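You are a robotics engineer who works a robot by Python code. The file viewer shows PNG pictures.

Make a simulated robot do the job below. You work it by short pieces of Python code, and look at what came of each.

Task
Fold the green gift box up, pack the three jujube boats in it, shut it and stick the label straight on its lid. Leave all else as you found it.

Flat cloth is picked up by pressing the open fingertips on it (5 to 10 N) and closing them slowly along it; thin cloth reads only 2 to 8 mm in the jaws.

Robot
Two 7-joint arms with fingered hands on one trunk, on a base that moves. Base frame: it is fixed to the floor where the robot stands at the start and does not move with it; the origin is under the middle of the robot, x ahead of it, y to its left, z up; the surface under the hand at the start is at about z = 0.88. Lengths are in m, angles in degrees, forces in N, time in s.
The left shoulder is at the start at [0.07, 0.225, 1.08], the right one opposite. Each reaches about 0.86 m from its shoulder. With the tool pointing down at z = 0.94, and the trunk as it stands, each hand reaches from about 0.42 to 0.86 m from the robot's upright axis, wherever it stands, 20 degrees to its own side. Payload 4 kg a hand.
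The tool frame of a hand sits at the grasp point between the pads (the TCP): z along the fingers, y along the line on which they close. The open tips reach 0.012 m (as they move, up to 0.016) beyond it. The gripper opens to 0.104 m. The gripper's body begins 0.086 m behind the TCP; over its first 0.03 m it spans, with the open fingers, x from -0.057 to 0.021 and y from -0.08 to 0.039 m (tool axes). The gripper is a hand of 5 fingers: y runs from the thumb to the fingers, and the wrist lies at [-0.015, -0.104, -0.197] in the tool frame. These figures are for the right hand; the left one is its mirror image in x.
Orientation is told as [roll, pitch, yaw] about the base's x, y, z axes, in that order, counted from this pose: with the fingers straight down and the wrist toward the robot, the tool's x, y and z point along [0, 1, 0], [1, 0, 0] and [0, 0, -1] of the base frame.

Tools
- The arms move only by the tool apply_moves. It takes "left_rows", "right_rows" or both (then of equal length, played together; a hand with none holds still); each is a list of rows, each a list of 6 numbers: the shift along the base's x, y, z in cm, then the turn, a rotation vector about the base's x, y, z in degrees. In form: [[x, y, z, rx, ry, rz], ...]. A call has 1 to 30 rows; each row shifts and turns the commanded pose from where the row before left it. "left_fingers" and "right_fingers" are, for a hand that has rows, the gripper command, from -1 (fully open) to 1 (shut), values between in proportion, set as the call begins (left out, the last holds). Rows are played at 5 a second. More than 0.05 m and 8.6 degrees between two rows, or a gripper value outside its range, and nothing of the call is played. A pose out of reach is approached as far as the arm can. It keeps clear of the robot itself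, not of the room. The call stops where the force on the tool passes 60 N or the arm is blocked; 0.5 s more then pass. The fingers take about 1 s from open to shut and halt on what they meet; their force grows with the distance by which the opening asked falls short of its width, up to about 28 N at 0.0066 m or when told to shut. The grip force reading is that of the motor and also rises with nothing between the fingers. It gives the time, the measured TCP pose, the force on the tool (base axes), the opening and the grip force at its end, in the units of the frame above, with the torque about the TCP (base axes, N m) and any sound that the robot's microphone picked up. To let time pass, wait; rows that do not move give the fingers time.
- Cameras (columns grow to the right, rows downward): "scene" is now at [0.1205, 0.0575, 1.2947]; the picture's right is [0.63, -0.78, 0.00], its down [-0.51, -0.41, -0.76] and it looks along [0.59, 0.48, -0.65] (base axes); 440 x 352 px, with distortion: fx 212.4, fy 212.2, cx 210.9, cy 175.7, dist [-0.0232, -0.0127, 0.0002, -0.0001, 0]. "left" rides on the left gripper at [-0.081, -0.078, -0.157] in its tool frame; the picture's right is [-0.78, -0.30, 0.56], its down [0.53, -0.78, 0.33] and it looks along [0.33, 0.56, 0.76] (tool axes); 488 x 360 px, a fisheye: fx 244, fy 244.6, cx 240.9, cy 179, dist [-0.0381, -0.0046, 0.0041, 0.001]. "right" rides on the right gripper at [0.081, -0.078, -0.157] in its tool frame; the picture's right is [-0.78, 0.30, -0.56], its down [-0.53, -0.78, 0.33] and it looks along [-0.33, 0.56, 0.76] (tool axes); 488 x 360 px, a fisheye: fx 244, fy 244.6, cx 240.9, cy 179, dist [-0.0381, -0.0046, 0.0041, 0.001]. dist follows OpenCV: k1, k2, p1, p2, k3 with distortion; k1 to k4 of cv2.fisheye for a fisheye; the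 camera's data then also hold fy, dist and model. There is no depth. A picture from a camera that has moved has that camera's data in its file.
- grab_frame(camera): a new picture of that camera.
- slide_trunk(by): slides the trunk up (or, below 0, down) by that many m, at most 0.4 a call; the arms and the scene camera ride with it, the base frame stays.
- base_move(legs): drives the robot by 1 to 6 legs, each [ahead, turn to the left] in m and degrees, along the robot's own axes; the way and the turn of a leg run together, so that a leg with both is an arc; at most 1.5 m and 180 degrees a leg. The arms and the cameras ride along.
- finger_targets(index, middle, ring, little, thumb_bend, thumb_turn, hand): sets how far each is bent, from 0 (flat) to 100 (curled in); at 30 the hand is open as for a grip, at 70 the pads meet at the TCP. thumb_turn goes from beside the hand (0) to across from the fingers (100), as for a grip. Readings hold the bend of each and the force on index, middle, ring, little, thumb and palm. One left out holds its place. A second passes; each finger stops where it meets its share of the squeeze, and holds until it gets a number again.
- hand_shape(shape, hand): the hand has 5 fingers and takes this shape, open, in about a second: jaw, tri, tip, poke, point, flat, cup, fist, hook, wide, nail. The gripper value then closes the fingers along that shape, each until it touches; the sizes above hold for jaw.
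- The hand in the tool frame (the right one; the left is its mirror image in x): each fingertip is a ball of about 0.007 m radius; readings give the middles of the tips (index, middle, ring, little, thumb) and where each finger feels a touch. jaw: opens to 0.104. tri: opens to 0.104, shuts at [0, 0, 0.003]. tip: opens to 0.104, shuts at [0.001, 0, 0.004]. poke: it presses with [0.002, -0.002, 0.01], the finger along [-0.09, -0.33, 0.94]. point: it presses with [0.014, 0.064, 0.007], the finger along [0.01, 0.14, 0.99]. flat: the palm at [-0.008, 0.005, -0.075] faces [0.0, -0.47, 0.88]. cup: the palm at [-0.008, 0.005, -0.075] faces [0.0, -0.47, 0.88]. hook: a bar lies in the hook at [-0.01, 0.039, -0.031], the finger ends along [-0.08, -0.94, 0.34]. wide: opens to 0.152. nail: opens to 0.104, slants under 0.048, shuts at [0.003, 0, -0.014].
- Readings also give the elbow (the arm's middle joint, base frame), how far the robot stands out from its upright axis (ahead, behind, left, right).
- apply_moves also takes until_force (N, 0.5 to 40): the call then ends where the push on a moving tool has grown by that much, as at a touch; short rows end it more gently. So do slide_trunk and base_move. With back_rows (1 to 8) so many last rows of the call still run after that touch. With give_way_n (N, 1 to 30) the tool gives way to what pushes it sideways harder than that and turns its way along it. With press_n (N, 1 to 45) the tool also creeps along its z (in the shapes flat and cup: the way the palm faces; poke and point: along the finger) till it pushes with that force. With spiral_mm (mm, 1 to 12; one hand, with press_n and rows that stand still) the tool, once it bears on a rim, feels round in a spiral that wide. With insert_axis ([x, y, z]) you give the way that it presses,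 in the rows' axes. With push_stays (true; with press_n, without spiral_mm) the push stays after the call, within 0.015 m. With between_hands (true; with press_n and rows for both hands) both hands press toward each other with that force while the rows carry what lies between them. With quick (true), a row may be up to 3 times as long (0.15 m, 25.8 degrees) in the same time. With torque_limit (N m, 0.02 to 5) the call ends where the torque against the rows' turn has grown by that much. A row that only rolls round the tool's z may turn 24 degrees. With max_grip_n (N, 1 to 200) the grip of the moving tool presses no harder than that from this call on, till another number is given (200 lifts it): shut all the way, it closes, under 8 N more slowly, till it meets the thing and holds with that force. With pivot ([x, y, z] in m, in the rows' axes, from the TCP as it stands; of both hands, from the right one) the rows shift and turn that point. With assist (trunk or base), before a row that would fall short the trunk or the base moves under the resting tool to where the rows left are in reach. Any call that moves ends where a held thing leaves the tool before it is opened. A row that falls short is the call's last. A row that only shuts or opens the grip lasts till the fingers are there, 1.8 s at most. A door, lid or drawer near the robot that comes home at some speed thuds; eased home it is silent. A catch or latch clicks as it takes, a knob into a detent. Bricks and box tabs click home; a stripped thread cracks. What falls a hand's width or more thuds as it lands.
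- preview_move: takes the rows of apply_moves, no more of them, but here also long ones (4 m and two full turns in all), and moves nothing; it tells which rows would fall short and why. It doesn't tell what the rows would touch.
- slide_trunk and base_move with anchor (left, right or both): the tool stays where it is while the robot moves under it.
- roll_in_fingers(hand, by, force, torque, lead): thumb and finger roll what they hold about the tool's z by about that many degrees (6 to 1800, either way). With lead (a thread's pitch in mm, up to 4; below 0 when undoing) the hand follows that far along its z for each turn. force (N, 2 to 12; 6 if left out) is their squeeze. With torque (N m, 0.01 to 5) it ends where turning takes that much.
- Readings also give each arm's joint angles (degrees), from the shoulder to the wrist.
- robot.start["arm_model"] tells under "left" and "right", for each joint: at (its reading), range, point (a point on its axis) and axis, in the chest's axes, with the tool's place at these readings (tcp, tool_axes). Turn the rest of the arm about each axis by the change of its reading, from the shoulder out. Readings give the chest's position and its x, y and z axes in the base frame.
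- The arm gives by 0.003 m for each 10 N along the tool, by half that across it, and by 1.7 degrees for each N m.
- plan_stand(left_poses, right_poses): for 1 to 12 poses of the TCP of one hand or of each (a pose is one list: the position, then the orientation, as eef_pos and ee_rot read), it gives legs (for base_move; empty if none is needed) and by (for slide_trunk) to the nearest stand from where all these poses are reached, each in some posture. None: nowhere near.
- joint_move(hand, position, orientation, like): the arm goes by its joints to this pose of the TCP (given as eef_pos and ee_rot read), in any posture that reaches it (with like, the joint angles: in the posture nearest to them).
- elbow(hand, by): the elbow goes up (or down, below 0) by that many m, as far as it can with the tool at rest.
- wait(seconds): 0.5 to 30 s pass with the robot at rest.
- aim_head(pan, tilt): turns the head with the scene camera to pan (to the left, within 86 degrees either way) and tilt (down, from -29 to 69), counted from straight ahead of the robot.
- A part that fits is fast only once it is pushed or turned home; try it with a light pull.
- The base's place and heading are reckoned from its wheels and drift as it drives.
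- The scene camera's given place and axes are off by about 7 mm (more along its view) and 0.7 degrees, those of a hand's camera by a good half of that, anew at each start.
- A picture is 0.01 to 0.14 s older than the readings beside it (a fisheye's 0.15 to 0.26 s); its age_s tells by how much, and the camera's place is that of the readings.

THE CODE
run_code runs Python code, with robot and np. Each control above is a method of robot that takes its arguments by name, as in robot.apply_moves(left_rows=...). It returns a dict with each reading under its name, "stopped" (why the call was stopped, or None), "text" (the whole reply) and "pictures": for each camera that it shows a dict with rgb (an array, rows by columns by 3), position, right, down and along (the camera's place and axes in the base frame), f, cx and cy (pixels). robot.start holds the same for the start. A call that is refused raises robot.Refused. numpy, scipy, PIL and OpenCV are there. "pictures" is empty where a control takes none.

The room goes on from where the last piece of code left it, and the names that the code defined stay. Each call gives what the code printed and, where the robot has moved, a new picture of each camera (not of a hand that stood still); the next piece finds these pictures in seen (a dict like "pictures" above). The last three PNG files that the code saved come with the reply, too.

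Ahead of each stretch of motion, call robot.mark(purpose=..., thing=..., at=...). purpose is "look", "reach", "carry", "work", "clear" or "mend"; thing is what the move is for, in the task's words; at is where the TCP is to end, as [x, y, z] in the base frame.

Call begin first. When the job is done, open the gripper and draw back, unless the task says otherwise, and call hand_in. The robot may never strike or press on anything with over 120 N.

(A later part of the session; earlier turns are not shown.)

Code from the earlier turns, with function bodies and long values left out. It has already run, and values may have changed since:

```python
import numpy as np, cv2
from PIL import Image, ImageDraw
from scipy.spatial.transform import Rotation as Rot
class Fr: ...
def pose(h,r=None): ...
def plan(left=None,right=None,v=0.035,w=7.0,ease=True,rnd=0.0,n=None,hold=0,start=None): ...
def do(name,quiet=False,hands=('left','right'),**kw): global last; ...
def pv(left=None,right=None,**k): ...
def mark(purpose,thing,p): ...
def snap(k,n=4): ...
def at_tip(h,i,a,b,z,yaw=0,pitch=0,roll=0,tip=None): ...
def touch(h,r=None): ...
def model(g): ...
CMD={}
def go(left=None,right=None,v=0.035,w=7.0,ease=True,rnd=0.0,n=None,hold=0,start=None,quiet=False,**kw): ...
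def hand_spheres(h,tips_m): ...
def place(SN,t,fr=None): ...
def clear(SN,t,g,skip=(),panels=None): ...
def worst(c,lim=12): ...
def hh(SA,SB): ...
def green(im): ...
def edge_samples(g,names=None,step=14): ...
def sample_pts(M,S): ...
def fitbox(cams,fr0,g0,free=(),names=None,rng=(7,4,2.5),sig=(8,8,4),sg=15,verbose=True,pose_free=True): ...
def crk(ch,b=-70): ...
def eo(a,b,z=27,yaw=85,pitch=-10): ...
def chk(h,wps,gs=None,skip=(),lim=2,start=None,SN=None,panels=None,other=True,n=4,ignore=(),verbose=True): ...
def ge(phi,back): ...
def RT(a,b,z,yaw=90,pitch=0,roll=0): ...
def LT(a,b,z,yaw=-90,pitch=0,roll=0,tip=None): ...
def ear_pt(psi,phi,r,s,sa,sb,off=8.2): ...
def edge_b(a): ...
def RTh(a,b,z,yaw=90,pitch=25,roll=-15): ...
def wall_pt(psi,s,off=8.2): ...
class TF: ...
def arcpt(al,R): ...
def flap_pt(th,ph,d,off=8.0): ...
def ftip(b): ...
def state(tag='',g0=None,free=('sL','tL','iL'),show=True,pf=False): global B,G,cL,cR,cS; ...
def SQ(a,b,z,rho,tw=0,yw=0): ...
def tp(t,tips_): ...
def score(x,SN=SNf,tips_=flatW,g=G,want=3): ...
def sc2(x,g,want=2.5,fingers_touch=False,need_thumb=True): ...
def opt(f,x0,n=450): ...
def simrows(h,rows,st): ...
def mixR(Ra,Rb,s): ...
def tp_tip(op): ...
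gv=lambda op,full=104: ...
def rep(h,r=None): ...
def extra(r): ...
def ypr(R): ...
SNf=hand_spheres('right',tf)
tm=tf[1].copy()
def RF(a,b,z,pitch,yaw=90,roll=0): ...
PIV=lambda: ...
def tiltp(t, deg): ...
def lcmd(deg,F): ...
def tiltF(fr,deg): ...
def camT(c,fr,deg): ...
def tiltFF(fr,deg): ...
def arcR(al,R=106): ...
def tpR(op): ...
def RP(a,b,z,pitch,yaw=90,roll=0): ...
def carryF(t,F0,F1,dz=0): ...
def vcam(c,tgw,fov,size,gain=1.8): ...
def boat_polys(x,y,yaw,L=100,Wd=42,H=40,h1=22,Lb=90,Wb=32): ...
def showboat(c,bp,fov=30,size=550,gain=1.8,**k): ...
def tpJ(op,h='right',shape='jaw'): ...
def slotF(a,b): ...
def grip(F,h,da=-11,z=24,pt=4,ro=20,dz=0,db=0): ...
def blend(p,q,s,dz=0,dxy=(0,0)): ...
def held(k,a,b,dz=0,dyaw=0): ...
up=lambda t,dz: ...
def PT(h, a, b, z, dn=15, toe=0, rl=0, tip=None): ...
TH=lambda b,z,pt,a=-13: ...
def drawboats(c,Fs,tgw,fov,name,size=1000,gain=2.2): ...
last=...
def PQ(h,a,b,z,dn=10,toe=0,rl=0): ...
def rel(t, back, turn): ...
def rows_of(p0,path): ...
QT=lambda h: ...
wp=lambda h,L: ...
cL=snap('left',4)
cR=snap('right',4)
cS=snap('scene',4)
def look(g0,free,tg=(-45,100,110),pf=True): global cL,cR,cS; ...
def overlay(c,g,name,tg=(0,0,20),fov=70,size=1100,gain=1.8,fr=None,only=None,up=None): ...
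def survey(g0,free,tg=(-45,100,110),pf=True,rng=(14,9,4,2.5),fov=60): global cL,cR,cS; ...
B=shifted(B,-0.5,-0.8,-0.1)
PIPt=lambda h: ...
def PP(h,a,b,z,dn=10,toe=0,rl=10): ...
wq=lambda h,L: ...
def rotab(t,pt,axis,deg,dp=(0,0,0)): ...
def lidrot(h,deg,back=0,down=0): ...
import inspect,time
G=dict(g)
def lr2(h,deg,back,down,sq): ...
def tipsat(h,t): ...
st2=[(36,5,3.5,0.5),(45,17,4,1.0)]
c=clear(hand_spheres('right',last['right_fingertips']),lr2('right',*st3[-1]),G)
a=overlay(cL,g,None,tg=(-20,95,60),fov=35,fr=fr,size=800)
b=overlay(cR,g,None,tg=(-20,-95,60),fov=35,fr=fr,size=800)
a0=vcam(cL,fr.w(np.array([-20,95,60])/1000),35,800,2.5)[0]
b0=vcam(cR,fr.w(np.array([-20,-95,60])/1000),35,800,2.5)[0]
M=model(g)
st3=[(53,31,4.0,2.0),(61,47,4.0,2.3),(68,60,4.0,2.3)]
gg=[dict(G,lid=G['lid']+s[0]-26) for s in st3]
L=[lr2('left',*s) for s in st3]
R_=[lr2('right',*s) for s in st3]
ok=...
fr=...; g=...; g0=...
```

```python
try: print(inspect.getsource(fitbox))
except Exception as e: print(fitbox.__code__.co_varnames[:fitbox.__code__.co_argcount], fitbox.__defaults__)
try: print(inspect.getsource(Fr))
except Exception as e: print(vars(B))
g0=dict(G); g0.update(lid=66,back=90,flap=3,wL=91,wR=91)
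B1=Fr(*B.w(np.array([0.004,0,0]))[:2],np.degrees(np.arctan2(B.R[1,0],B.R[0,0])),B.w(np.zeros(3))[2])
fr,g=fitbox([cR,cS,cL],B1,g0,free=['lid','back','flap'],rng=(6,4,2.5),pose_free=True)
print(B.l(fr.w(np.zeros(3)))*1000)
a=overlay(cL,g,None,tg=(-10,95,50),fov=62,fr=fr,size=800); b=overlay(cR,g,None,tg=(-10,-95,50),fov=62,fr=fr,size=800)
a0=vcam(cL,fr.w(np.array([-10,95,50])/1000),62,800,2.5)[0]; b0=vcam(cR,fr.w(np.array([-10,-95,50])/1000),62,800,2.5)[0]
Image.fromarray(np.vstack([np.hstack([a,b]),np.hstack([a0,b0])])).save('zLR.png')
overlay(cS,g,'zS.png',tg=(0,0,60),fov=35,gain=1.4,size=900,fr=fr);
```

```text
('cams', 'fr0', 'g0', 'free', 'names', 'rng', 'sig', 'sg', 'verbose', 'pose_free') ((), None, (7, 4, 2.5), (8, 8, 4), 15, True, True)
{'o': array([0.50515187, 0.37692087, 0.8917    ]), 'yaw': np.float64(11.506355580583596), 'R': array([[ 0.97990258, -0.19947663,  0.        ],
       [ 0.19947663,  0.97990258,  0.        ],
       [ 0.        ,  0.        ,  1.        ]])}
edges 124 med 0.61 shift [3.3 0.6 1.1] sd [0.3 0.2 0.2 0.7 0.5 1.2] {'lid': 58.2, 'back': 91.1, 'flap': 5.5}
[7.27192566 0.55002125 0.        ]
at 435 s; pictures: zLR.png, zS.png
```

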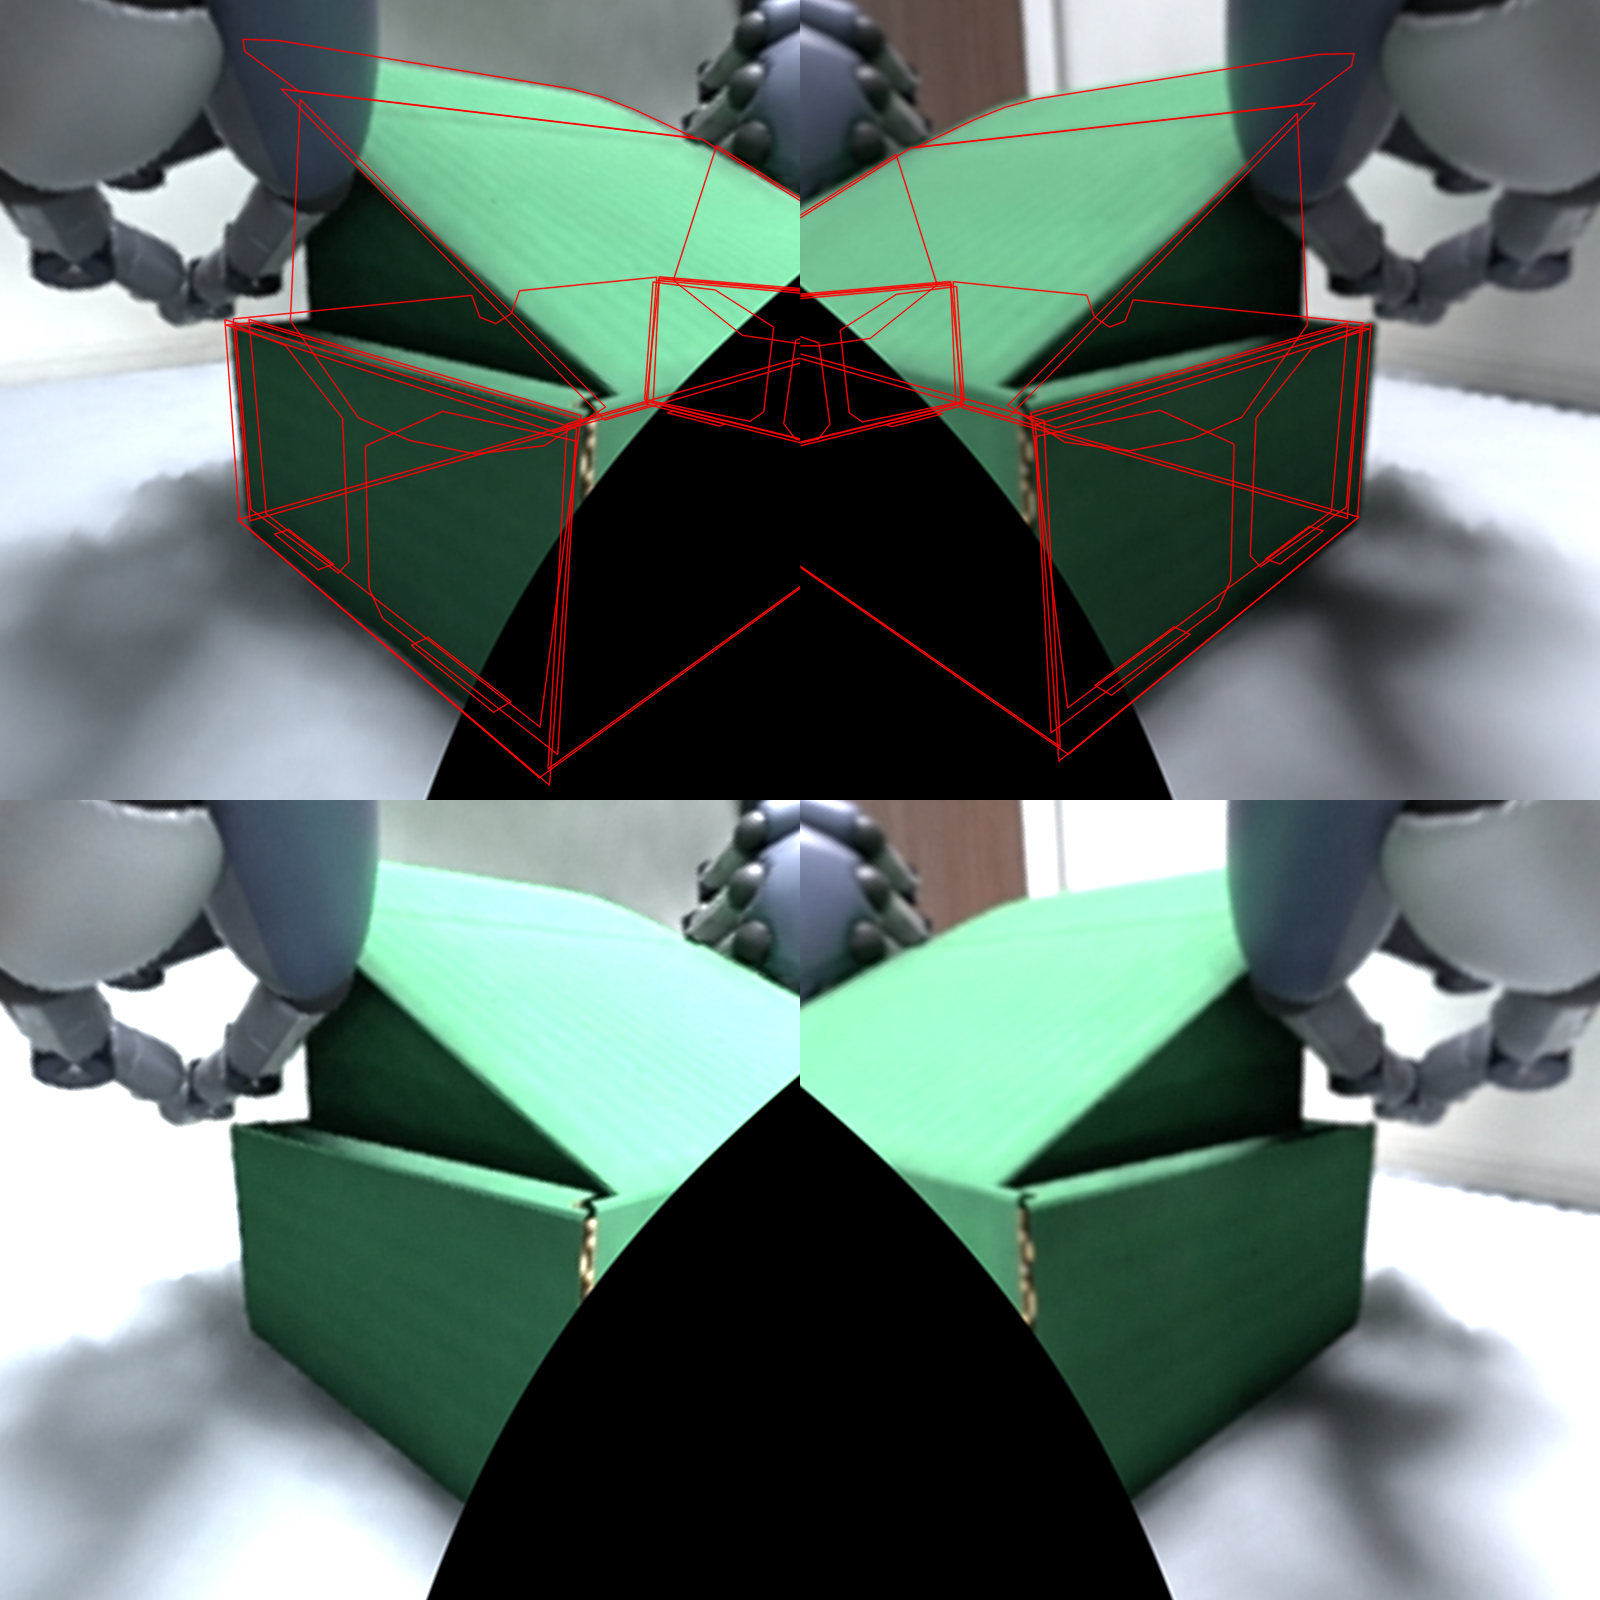

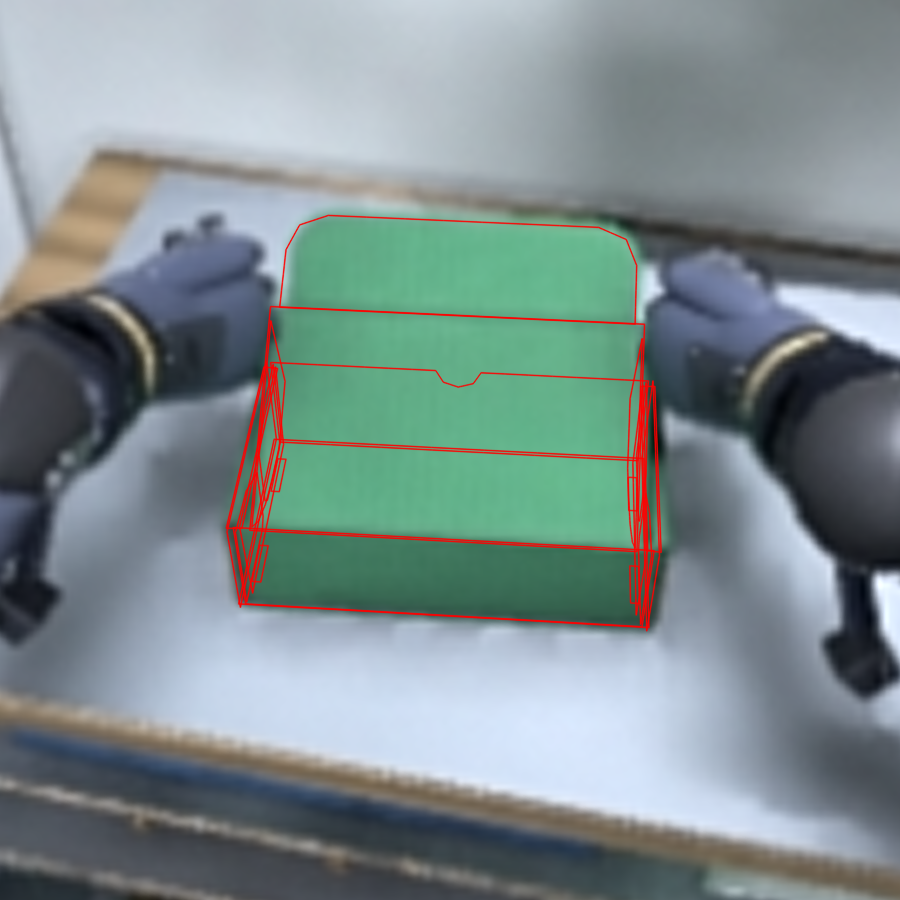

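```python
def sh(t,da=0,db=0,dz=0): return (t[0]+B.R@np.array([da,db,dz])/1000,t[1])
L=[sh(CMD['left'],0,12,0),sh(CMD['left'],0,30,12)]; R_=[sh(CMD['right'],0,-12,0),sh(CMD['right'],0,-30,12)]
mark('clear','lid of the green gift box',R_[-1])
r=go(left=L,right=R_,v=0.02,w=5,start='cmd',quiet=True)
for h in ('left','right'): rep(h)
B=fr; G=dict(g)
cL=snap('left',4); cR=snap('right',4); cS=snap('scene',4)
a0=vcam(cL,B.w(np.array([0,95,70])/1000),70,800,2.2)[0]; b0=vcam(cR,B.w(np.array([0,-95,70])/1000),70,800,2.2)[0]
Image.fromarray(np.hstack([a0,b0])).save('zLR.png')
overlay(cS,G,'zS.png',tg=(0,0,60),fov=35,gain=1.4,size=900);
```

```text
left tcp [ 80.2 188.4 104. ] F [-0.3  0.1  0.3] gap 0.0961 ff [0.0, 0.1, 0.1, 0.0, 0.1, 0.0] stop None
right tcp [  84.8 -187.4  102.7] F [0.1 0.9 1.1] gap 0.0959 ff [0.0, 0.0, 0.0, 0.1, 0.0, 0.0] stop None
at 437 s; pictures: scene, right, left, zLR.png, zS.png
```

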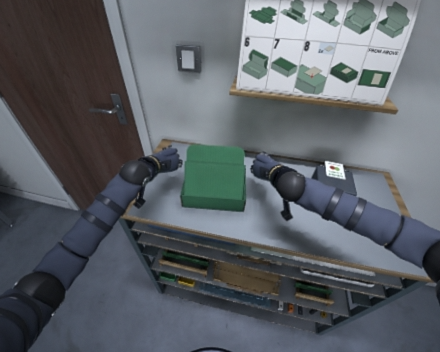

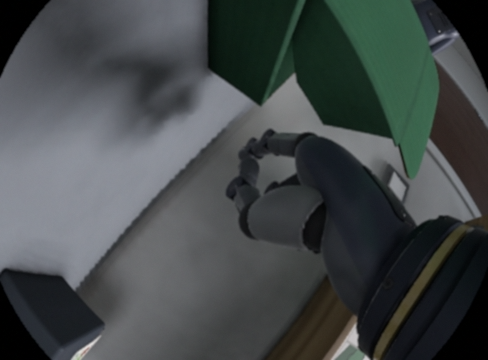

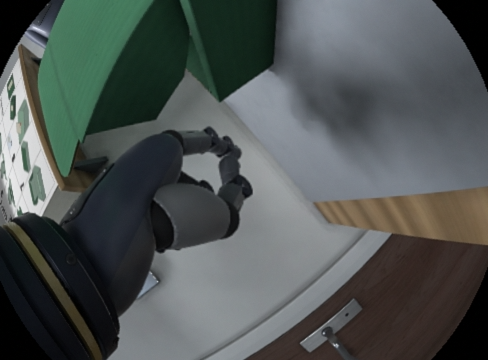

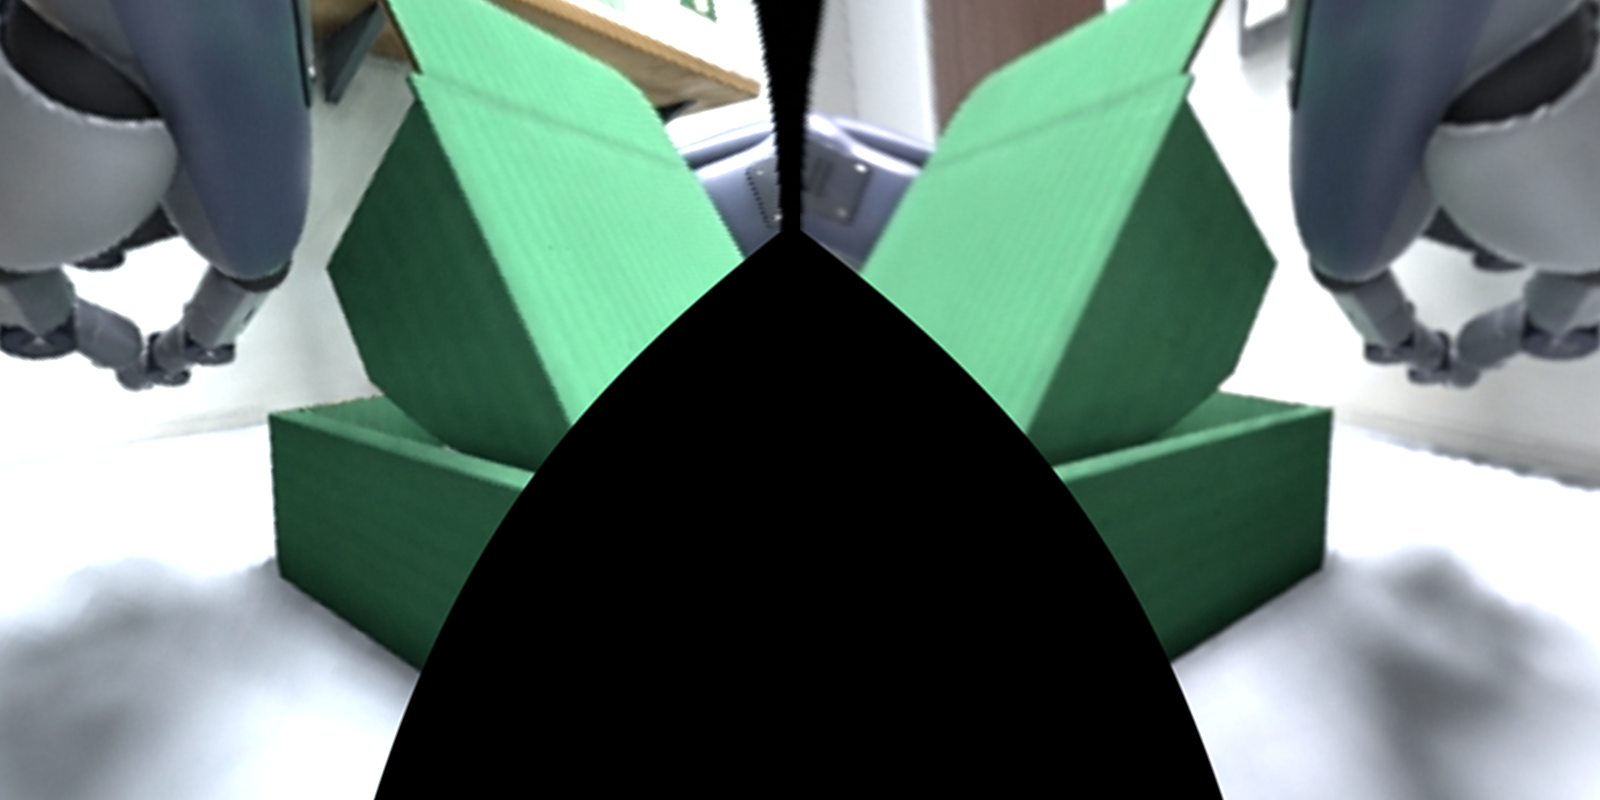

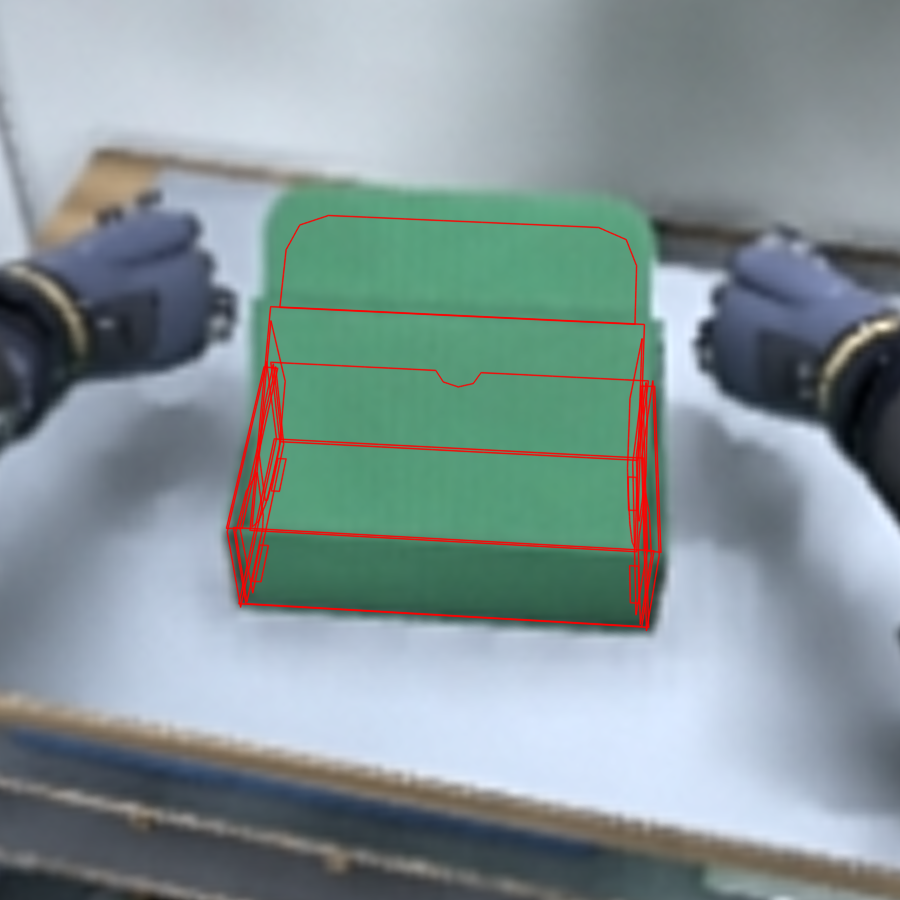

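```python
g0=dict(G); g0.update(lid=39,back=87,flap=3,wL=83,wR=83)
for k in range(2):
    fr,g=fitbox([cR,cS,cL],B,g0,free=['lid','back','flap','wL','wR'],rng=(12,8,4,2.5) if k==0 else (4,2.5),pose_free=True); g0=g
print(B.l(fr.w(np.zeros(3)))*1000, fr.yaw)
a=overlay(cL,g,None,tg=(0,95,90),fov=62,fr=fr,size=800); b=overlay(cR,g,None,tg=(0,-95,90),fov=62,fr=fr,size=800)
Image.fromarray(np.hstack([a,b])).save('zLR.png')
overlay(cS,g,'zS.png',tg=(0,0,70),fov=35,gain=1.4,size=900,fr=fr)
M=model(g)
for k in ('back','lid','flap','wL','wR'): print(k,(np.array(M[k])*(1000 if np.abs(np.array(M[k])).max()<1 else 1)).round(1).tolist())
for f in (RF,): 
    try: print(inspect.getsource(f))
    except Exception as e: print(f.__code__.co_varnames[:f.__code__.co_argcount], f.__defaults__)
print(tm); print(SNf if len(str(SNf))<3000 else type(SNf))
```

```text
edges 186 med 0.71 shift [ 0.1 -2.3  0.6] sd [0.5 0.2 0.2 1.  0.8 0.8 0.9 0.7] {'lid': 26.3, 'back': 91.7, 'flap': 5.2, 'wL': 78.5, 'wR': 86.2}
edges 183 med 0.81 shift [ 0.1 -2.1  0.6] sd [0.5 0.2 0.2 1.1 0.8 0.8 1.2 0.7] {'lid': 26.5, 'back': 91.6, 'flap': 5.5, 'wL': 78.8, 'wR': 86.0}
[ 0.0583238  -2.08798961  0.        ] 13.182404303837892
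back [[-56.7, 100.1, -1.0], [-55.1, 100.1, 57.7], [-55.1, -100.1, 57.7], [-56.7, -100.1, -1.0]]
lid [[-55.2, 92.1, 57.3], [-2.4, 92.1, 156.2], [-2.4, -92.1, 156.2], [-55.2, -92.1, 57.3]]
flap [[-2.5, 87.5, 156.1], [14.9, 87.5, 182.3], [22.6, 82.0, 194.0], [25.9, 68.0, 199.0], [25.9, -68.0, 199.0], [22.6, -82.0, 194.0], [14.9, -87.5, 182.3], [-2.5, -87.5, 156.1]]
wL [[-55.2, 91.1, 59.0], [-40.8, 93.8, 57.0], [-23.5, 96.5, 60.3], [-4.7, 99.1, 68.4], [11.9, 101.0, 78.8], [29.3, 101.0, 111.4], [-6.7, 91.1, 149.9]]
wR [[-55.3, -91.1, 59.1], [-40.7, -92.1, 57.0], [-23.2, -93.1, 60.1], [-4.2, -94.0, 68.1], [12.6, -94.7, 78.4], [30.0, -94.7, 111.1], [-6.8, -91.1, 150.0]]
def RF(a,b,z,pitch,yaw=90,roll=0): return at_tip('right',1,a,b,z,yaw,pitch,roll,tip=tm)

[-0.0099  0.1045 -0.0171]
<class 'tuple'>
at 437 s; pictures: zLR.png, zS.png
```

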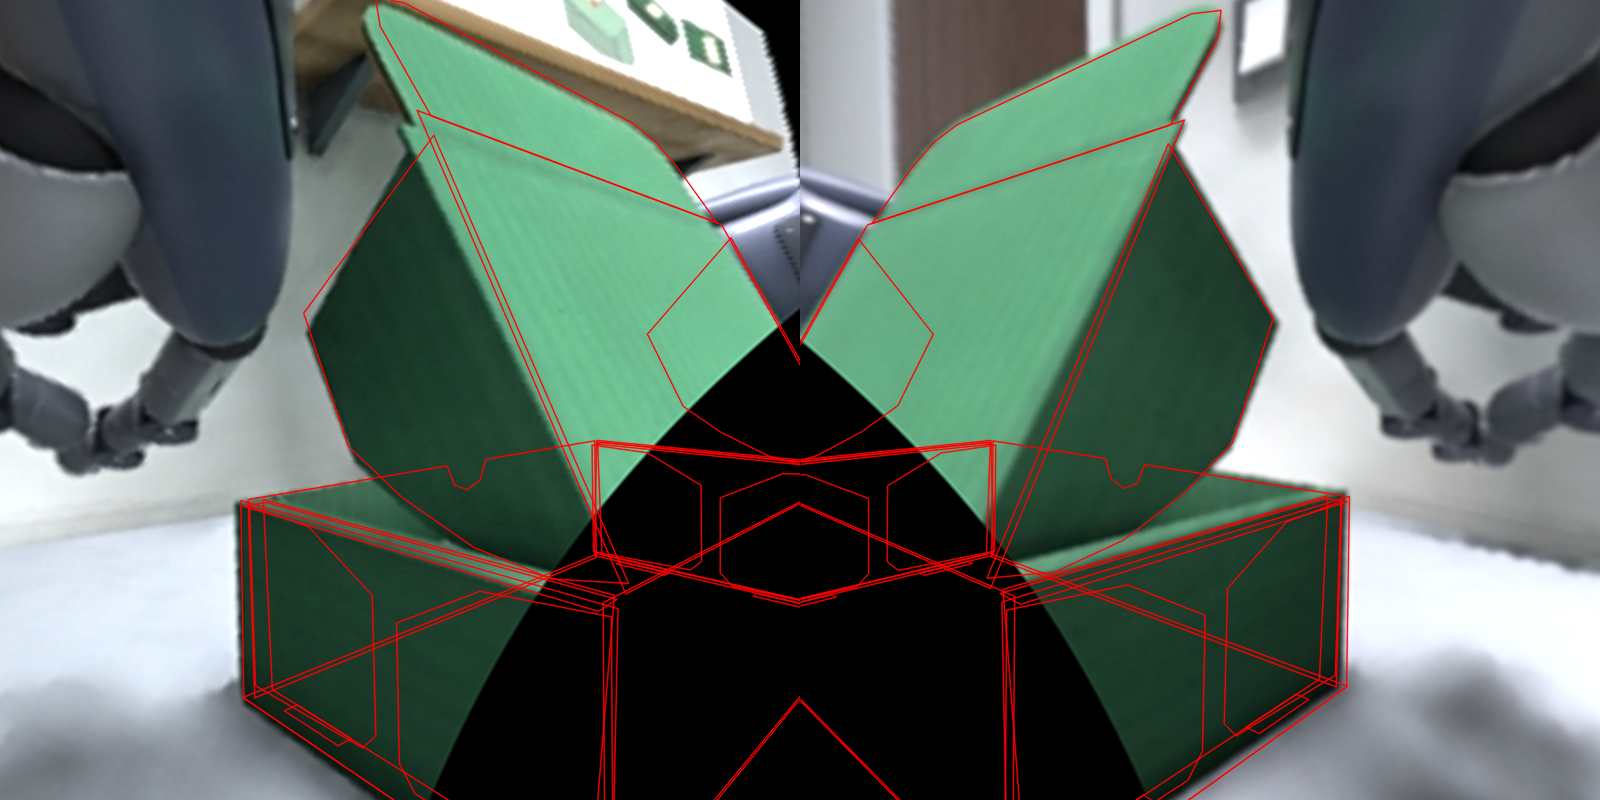

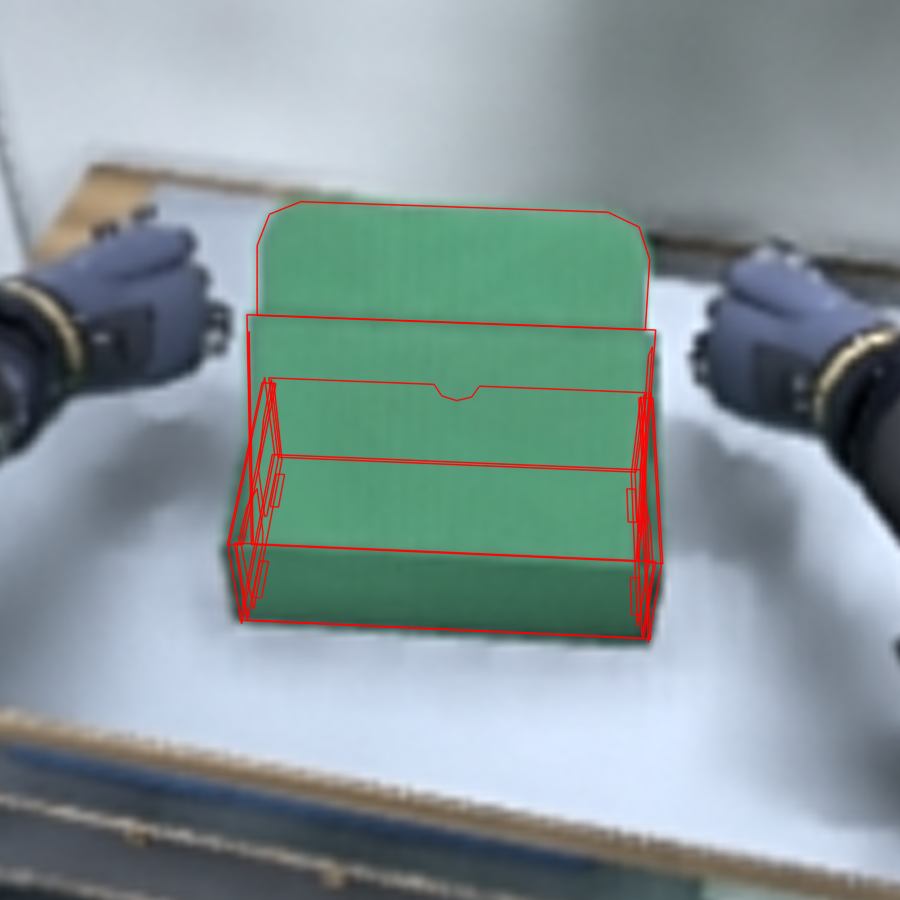

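```python
B=fr; G=dict(g); G.update(lid=29,back=90)
mark('reach','tuck flap of the green gift box',at_tip('right',1,45,0,205,0,-50,0))
r=do('finger_targets',quiet=True,index=50,middle=50,ring=50,little=50,thumb_bend=10,thumb_turn=0,hand='right')
print(np.array(last['right_fingertips'])*1000, last['right_bend'], last['right_shape']); rep('right')
SNr=hand_spheres('right',last['right_fingertips'])
print([type(x) for x in SNr])
S_,N_=SNr[0],SNr[1]
for s,n in zip(S_,N_):
    if n.startswith('middle') or n.startswith('thumb'): print(n,(np.array(s)*1000).round(1))
print(set(N_))
```

```text
[[  6.5  36.5   4.1]
 [ -8.7  -5.2 -43.5]
 [-26.5  -8.8 -47.9]
 [-40.2 -10.5 -55.5]
 [ 34.3 -19.1   0.8]] [48.0, 91.0, 91.0, 92.0, 39.0, 78.0] fingers
right tcp [  71.7 -188.1  102.8] F [ 0.1  0.4 -0.3] gap 0.0476 ff [0.0, 0.0, 0.0, 0.1, 0.0, 0.0] stop None
[<class 'numpy.ndarray'>, <class 'numpy.ndarray'>]
middle1 [ -8000.  36000. -81000.  10000.]
middle1 [ -8053.7  35800.2 -74865.7  10000. ]
middle1 [ -8107.5  35600.4 -68731.5  10000. ]
middle1 [ -8161.2  35400.6 -62597.2  10000. ]
middle1 [ -8215.   35200.7 -56463.   10000. ]
middle1 [ -8268.7  35000.9 -50328.7  10000. ]
middle1 [ -8322.4  34801.1 -44194.5  10000. ]
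middle1 [ -8376.2  34601.3 -38060.2  10000. ]
middle1 [ -8429.9  34401.5 -31926.   10000. ]
middle2 [ -8429.9  34401.5 -31926.   10000. ]
middle2 [ -8501.   27150.2 -31484.8   9750. ]
middle2 [ -8572.1  19898.8 -31043.6   9500. ]
middle2 [ -8643.2  12647.5 -30602.4   9250. ]
middle2 [ -8714.4   5396.2 -30161.2   9000. ]
middle3 [ -8714.4   5396.2 -30161.2   8500. ]
middle3 [ -8707.2     98.1 -36830.6   7750. ]
middle3 [ -8700.  -5200. -43500.   7000.]
thumb1 [ 14500. -30500. -97300.  17000.]
thumb1 [ 16746.8 -30621.9 -91433.   16428.6]
thumb1 [ 18993.6 -30743.7 -85566.   15857.1]
thumb1 [ 21240.4 -30865.6 -79698.9  15285.7]
thumb1 [ 23487.2 -30987.5 -73831.9  14714.3]
thumb1 [ 25734.1 -31109.3 -67964.9  14142.9]
thumb1 [ 27980.9 -31231.2 -62097.9  13571.4]
thumb1 [ 30227.7 -31353.1 -56230.9  13000. ]
thumb2 [ 30227.7 -31353.1 -56230.9  11000. ]
thumb2 [ 31154.8 -30434.4 -50205.9  10833.3]
thumb2 [ 32082.  -29515.8 -44181.   10666.7]
thumb2 [ 33009.1 -28597.2 -38156.   10500. ]
thumb2 [ 33936.3 -27678.5 -32131.1  10333.3]
thumb2 [ 34863.4 -26759.9 -26106.1  10166.7]
thumb2 [ 35790.6 -25841.3 -20081.2  10000. ]
thumb3 [ 35790.6 -25841.3 -20081.2   9000. ]
thumb3 [ 35293.7 -23594.2 -13120.8   8500. ]
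thumb3 [ 34796.9 -21347.1  -6160.4   8000. ]
thumb3 [ 34300. -19100.    800.   7500.]
{np.str_('index3'), np.str_('palm'), np.str_('thumb1'), np.str_('little2'), np.str_('little3'), np.str_('index1'), np.str_('index2'), np.str_('ring1'), np.str_('thumb3'), np.str_('thumb2'), np.str_('middle1'), np.str_('middle2'), np.str_('ring3'), np.str_('middle3'), np.str_('little1'), np.str_('cam'), np.str_('ring2'), np.str_('wrist')}
at 438 s; pictures: scene, right
```

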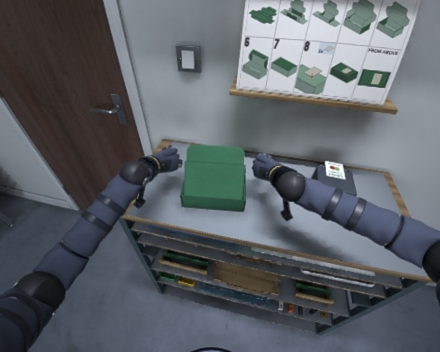

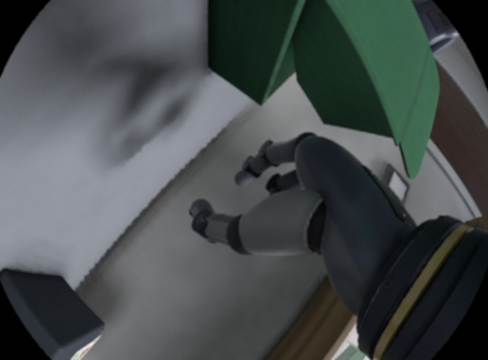

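```python
r=robot.grab_frame(camera='right'); print(r['text'][:1500])
```

```text
taken
at 438 s; pictures: none, as the robot has not moved
```

```python
Image.fromarray(r['pictures']['right']['rgb']).resize((976,720),Image.LANCZOS).save('zR.png')
p=robot.preview_move(right_rows=[[0,0,0,0,0,0]]); print(p['text'])
import re
m=re.search(r'right fingertips.*?: (\[\[.*?\]\])',p['text']); P_=np.array(eval(m.group(1))); t=pose('right'); print(((P_-t[0])@t[1]*1000).round(1))
```

```text
every row is in reach
right fingertips at the last pose, as now bent (base frame): [[0.633, 0.241, 0.977], [0.588, 0.217, 1.016], [0.59, 0.218, 1.035], [0.587, 0.222, 1.049], [0.614, 0.183, 0.969]]
[[  5.8  35.5   5.2]
 [ -9.   -4.9 -42.5]
 [-27.2  -9.5 -46.1]
 [-39.9 -10.4 -53.7]
 [ 33.7 -19.3   2.4]]
at 438 s; pictures: scene, zR.png
```

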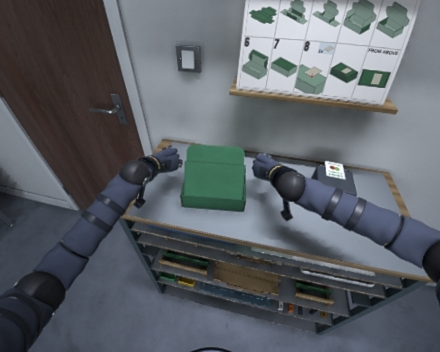

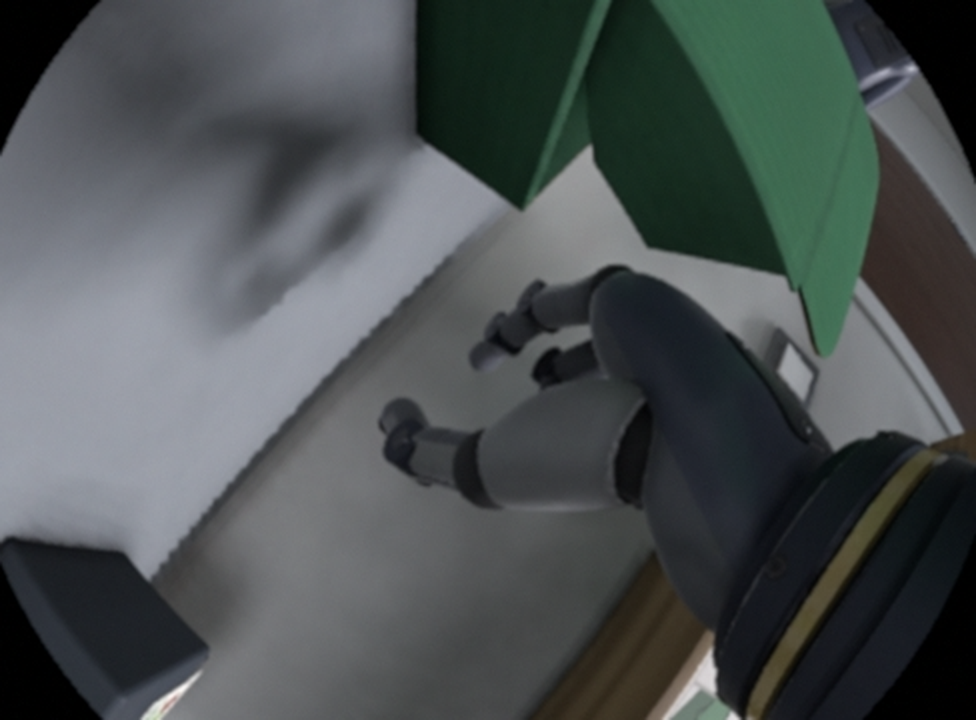

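```python
print(QT('left'))
tipsR=np.array([[6.5,35,4.2],[-10.5,35,5.5],[-27.5,36,1],[-42.5,35,-14],[47,-28,-15]])/1000
SNR=hand_spheres('right',tipsR)
cp=np.array([-10.5,35-7.5,5.5-10])/1000
def RC(a,b,z,pitch,tip=None): return at_tip('right',1,a,b,z,0,pitch,0,tip=cp if tip is None else tip)
HH=np.array([-56.7,58.5])
def CE(lam,psi,H=None):
    H=HH if H is None else np.array(H); l=np.radians(lam); f=np.radians(lam+psi)
    C=H+112.1*np.array([np.sin(l),np.cos(l)]); return C,C+51.4*np.array([np.sin(f),np.cos(f)])
print(CE(29.5,5))
E=CE(29.5,5)[1]
t0=pose('right'); tp=RC(E[0]+14,0,E[1]+16,-48)
w1=(t0[0]+B.R@np.array([-0.005,-0.005,0.07]),blend(t0,tp,0.3)[1]); w2=(RC(E[0]+14,-90,E[1]+40,-48)[0],blend(t0,tp,0.75)[1])
Rw=[w1,w2,RC(E[0]+14,-20,E[1]+34,-48),tp]
chk('right',Rw,G,SN=SNR); chk('right',Rw,G)
for dn,toe,rl in [(35,45,0),(35,45,30),(45,50,20),(30,55,30),(40,65,30)]:
    tl=PQ('left',52,101,78,dn,toe,rl); Lw=[sh(blend(pose('left'),tl,0.5),0,15,12),tl]
    print(dn,toe,rl); chk('left',Lw,G)
    th=PQ('left',52,101,66.5,dn,toe,rl)
    for lam,psi in [(30,5),(50,100)]:
        print('  hold',worst(clear(hand_spheres('left',last['left_fingertips']),th,dict(G,lid=lam,flap=psi)),12))
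    E2=CE(50,100)[1]; print('  hh',hh(place(hand_spheres('left',last['left_fingertips']),th),place(SNR,RC(E2[0],0,E2[1],-8))))
    tq=PQ('left',25,62,112,dn,toe,rl); print('  lid',worst(clear(hand_spheres('left',last['left_fingertips']),tq,dict(G,lid=63,flap=100)),12),hh(place(hand_spheres('left',last['left_fingertips']),tq),place(SNR,RC(52,0,84,5))))
    print('  cam',(B.l(th[0]+th[1]@np.array([-0.081,-0.078,-0.157]))*1000).round(), pv(left=Lw)['text'].split('\n')[0])
print(pv(right=Rw)['text'].split('\n')[0])
```

```text
[-0.0135  0.0635 -0.014 ]
(array([ -1.49931891, 156.06687351]), array([ 27.61396167, 198.42695961]))
NOT CLEAR {'flap': (1.0, 'thumb3', 1), 'lid': (8.8, 'thumb3', 1)}
NOT CLEAR {'flap': (-7.5, 'thumb3', 3)}
35 45 0
clear {'front': (5.3, 'index3', 1), 'iL': (7.2, 'index3', 1), 'tL': (7.7, 'index3', 1), 'sL': (8.8, 'index3', 1), 'efL': (9.2, 'index3', 1)}
  hold {'front': (-5.5, 'index3'), 'iL': (-3.6, 'index3'), 'tL': (-2.6, 'index3'), 'sL': (-1.4, 'index2'), 'efL': (-1.0, 'index3')}
  hold {'front': (-5.5, 'index3'), 'iL': (-3.6, 'index3'), 'tL': (-2.6, 'index3'), 'sL': (-1.4, 'index2'), 'efL': (-1.0, 'index3'), 'wL': (2.1, 'index2')}
  hh (56.2, 'index2', 'thumb3')
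  lid {'lid': (-5.7, 'index3'), 'wL': (-5.7, 'thumb3'), 'flap': (0.9, 'index3')} (11.8, 'index2', 'thumb2')
left hand would fall short: row 10, 11, 12 (row 10: the arm is stretched; short by 0.011 m and 7.0 degrees; no clear posture reaches the last pose from here; it does with the base 0.1 m ahead and 0.0 to the left and the trunk moved by -0.15; with assist the robot looks for a place from which the rows are in reach)
left fingertips at the last pose, as now bent (base frame): [[0.55, 0.482, 0.964], [0.548, 0.574, 0.978], [0.555, 0.581, 0.992], [0.558, 0.585, 1.003], [0.541, 0.521, 0.959]]
  cam [ 12. 302.  12.] left hand would fall short: row 10, 11, 12 (row 10: the arm is stretched; short by 0.011 m and 7.0 degrees; no clear posture reaches the last pose from here; it does with the base 0.1 m ahead and 0.0 to the left and the trunk moved by -0.15; with assist the robot looks for a place from which the rows are in reach)
35 45 30
clear {'front': (5.8, 'index3', 1), 'iL': (7.6, 'index3', 1), 'tL': (8.2, 'index3', 1), 'sL': (9.0, 'index3', 1), 'efL': (9.5, 'index3', 1)}
  hold {'front': (-4.8, 'index3'), 'iL': (-3.2, 'index3'), 'tL': (-2.3, 'index3'), 'sL': (-1.2, 'index2'), 'efL': (-0.8, 'index3')}
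  hold {'front': (-4.8, 'index3'), 'iL': (-3.2, 'index3'), 'tL': (-2.3, 'index3'), 'sL': (-1.2, 'index2'), 'efL': (-0.8, 'index3'), 'wL': (2.0, 'index2')}
  hh (56.5, 'index2', 'thumb3')
  lid {'lid': (-5.6, 'index3'), 'flap': (0.3, 'thumb3'), 'wL': (3.8, 'thumb3')} (12.7, 'index2', 'thumb2')
left hand would fall short: row 10, 11, 12 (row 10: joint 7 at its end (1 is at the shoulder); short by 0.01 m and 7.0 degrees; no clear posture reaches the last pose from here; it does with the base 0.1 m ahead and 0.0 to the left and the trunk moved by -0.15; it does with the tool turned by [8.0, -9.0, 27.0] degrees about the base axes; with assist the robot looks for a place from which the rows are in reach)
left fingertips at the last pose, as now bent (base frame): [[0.55, 0.481, 0.964], [0.558, 0.561, 1.012], [0.561, 0.561, 1.029], [0.561, 0.56, 1.042], [0.549, 0.522, 0.973]]
  cam [ 67. 313.  71.] left hand would fall short: row 10, 11, 12 (row 10: joint 7 at its end (1 is at the shoulder); short by 0.01 m and 7.0 degrees; no clear posture reaches the last pose from here; it does with the base 0.1 m ahead and 0.0 to the left and the trunk moved by -0.15; it does with the tool turned by [8.0, -9.0, 27.0] degrees about the base axes; with assist the robot looks for a place from which the rows are in reach)
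45 50 20
clear {'front': (4.7, 'index3', 1), 'iL': (6.5, 'index3', 1), 'tL': (7.0, 'index3', 1), 'sL': (8.7, 'index3', 1), 'efL': (9.0, 'index3', 1)}
  hold {'front': (-6.8, 'index3'), 'iL': (-3.8, 'index3'), 'tL': (-2.8, 'index3'), 'sL': (-1.2, 'index2'), 'efL': (-1.1, 'index3')}
  hold {'front': (-6.8, 'index3'), 'iL': (-3.8, 'index3'), 'tL': (-2.8, 'index3'), 'sL': (-1.2, 'index2'), 'efL': (-1.1, 'index3'), 'wL': (2.8, 'index2')}
  hh (56.5, 'index2', 'thumb3')
  lid {'lid': (-6.6, 'thumb3'), 'flap': (-2.8, 'thumb3'), 'wL': (-2.5, 'thumb3')} (13.8, 'index2', 'thumb3')
left hand would fall short: row 10, 11, 12, 13 (row 10: the arm is stretched; short by 0.011 m and 7.0 degrees; no clear posture reaches the last pose from here; it does with the base 0.2 m ahead and 0.0 to the left; with assist the robot looks for a place from which the rows are in reach)
left fingertips at the last pose, as now bent (base frame): [[0.549, 0.48, 0.963], [0.566, 0.567, 0.99], [0.573, 0.571, 1.005], [0.577, 0.573, 1.017], [0.549, 0.521, 0.963]]
  cam [ 61. 311.  36.] left hand would fall short: row 10, 11, 12, 13 (row 10: the arm is stretched; short by 0.011 m and 7.0 degrees; no clear posture reaches the last pose from here; it does with the base 0.2 m ahead and 0.0 to the left; with assist the robot looks for a place from which the rows are in reach)
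30 55 30
clear {'front': (7.4, 'index3', 1), 'iL': (9.0, 'index3', 1), 'tL': (9.9, 'index3', 1), 'sL': (10.0, 'index3', 1), 'efL': (11.4, 'index3', 1)}
  hold {'front': (-4.0, 'index3'), 'iL': (-2.5, 'index3'), 'tL': (-1.6, 'index3'), 'sL': (-1.4, 'index2'), 'efL': (0.2, 'index3')}
  hold {'front': (-4.0, 'index3'), 'iL': (-2.5, 'index3'), 'tL': (-1.6, 'index3'), 'sL': (-1.4, 'index2'), 'efL': (0.2, 'index3'), 'wL': (3.4, 'index2')}
  hh (56.8, 'index2', 'thumb3')
  lid {'lid': (-3.6, 'index3'), 'flap': (-0.4, 'thumb3'), 'wL': (5.6, 'thumb3')} (13.8, 'index2', 'thumb3')
left hand would fall short: row 10, 11, 12, 13, 14 (row 10: joint 7 at its end (1 is at the shoulder); short by 0.008 m and 6.0 degrees; no clear posture reaches the last pose from here; it does with the base 0.2 m ahead and 0.0 to the left; with assist the robot looks for a place from which the rows are in reach)
left fingertips at the last pose, as now bent (base frame): [[0.55, 0.479, 0.965], [0.564, 0.56, 1.009], [0.565, 0.561, 1.026], [0.564, 0.561, 1.039], [0.553, 0.52, 0.971]]
  cam [ 98. 308.  54.] left hand would fall short: row 10, 11, 12, 13, 14 (row 10: joint 7 at its end (1 is at the shoulder); short by 0.008 m and 6.0 degrees; no clear posture reaches the last pose from here; it does with the base 0.2 m ahead and 0.0 to the left; with assist the robot looks for a place from which the rows are in reach)
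40 65 30
clear {'front': (7.4, 'index3', 1), 'iL': (8.9, 'index3', 1), 'tL': (9.9, 'index3', 1), 'sL': (10.0, 'index2', 1), 'efL': (11.5, 'index3', 1)}
  hold {'front': (-3.9, 'index3'), 'iL': (-2.5, 'index3'), 'tL': (-1.6, 'index3'), 'sL': (-1.5, 'index2'), 'efL': (0.4, 'index3')}
  hold {'front': (-3.9, 'index3'), 'iL': (-2.5, 'index3'), 'tL': (-1.6, 'index3'), 'sL': (-1.5, 'index2'), 'efL': (0.4, 'index3'), 'wL': (4.5, 'index2')}
  hh (57.0, 'index2', 'thumb3')
  lid {'lid': (-2.4, 'index3'), 'flap': (-0.6, 'thumb3'), 'wL': (6.7, 'thumb3')} (14.1, 'index2', 'thumb3')
left hand would fall short: row 10, 11, 12, 13, 14, 15 (row 10: joint 7 at its end (1 is at the shoulder); short by 0.01 m and 7.0 degrees; no clear posture reaches the last pose from here; it does with the base 0.2 m ahead and 0.0 to the left and the trunk moved by -0.15; with assist the robot looks for a place from which the rows are in reach)
left fingertips at the last pose, as now bent (base frame): [[0.547, 0.478, 0.966], [0.579, 0.56, 0.995], [0.583, 0.564, 1.011], [0.584, 0.565, 1.024], [0.557, 0.518, 0.965]]
  cam [122. 297.  24.] left hand would fall short: row 10, 11, 12, 13, 14, 15 (row 10: joint 7 at its end (1 is at the shoulder); short by 0.01 m and 7.0 degrees; no clear posture reaches the last pose from here; it does with the base 0.2 m ahead and 0.0 to the left and the trunk moved by -0.15; with assist the robot looks for a place from which the rows are in reach)
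every row is in reach
right fingertips at the last pose, as now bent (base frame): [[0.562, 0.404, 1.107], [0.504, 0.375, 1.108], [0.503, 0.356, 1.108], [0.5, 0.342, 1.112], [0.518, 0.423, 1.068]]
every row is in reach
at 438 s; pictures: scene
```

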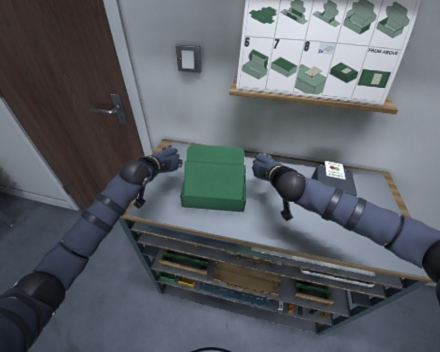

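```python
SNL=hand_spheres('left',last['left_fingertips']); tl0=np.array(last['left_fingertips'][0])
path1=[(29.5,5,-48),(35,15,-48),(41,33,-44),(45,60,-32),(48,85,-18),(50,100,-8)]
RP=[RC(CE(l,p)[1][0],0,CE(l,p)[1][1],q) for l,p,q in path1]; RPs=[place(SNR,t) for t in RP]
RT=place(SNR,RC(52,0,84,5))
def PL(a,b,z,dn,toe,rl): return PT('left',a,b,z,dn,toe,rl,tip=tl0)
res=[]
for dn in (15,25,35,45,55,65):
  for toe in (10,20,30,40):
    for rl in (0,20,40,60,80):
        th=PL(52,101,66.5,dn,toe,rl); Sh=place(SNL,th)
        d1=min(hh(Sh,S)[0] for S in RPs)
        if d1<12: continue
        c=[clear(SNL,th,dict(G,lid=l,flap=p)) for l,p in [(30,5),(42,35),(52,100)]]
        m=min(v[0] for cc in c for k,v in cc.items() if k in('lid','flap','wL','table'))
        tq=PL(20,62,109.5,dn,toe,rl); cq=clear(SNL,tq,dict(G,lid=63,flap=100)); d2=hh(place(SNL,tq),RT)[0]
        mq=min(v[0] for k,v in cq.items() if not (k in('lid',) and v[1]=='index3'))
        ang=np.degrees(Rot.from_matrix(th[1]@pose('left')[1].T).magnitude())
        res.append((dn,toe,rl,round(d1),m,round(d2),mq,round(ang),c[0]['table'][0]))
good=[x for x in res if x[4]>3 and x[5]>8 and x[6]>3 and x[8]>25]
good.sort(key=lambda x:x[7]); print(len(res),len(good))
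for x in good[:22]:
    tl=PL(52,101,66.5,*x[:3]); print(x, plan and robot.preview_move(**plan([tl],None,0.05,8))['text'].split('\n')[0][:110])
```

```text
109 0
at 438 s; pictures: none, as the robot has not moved
```

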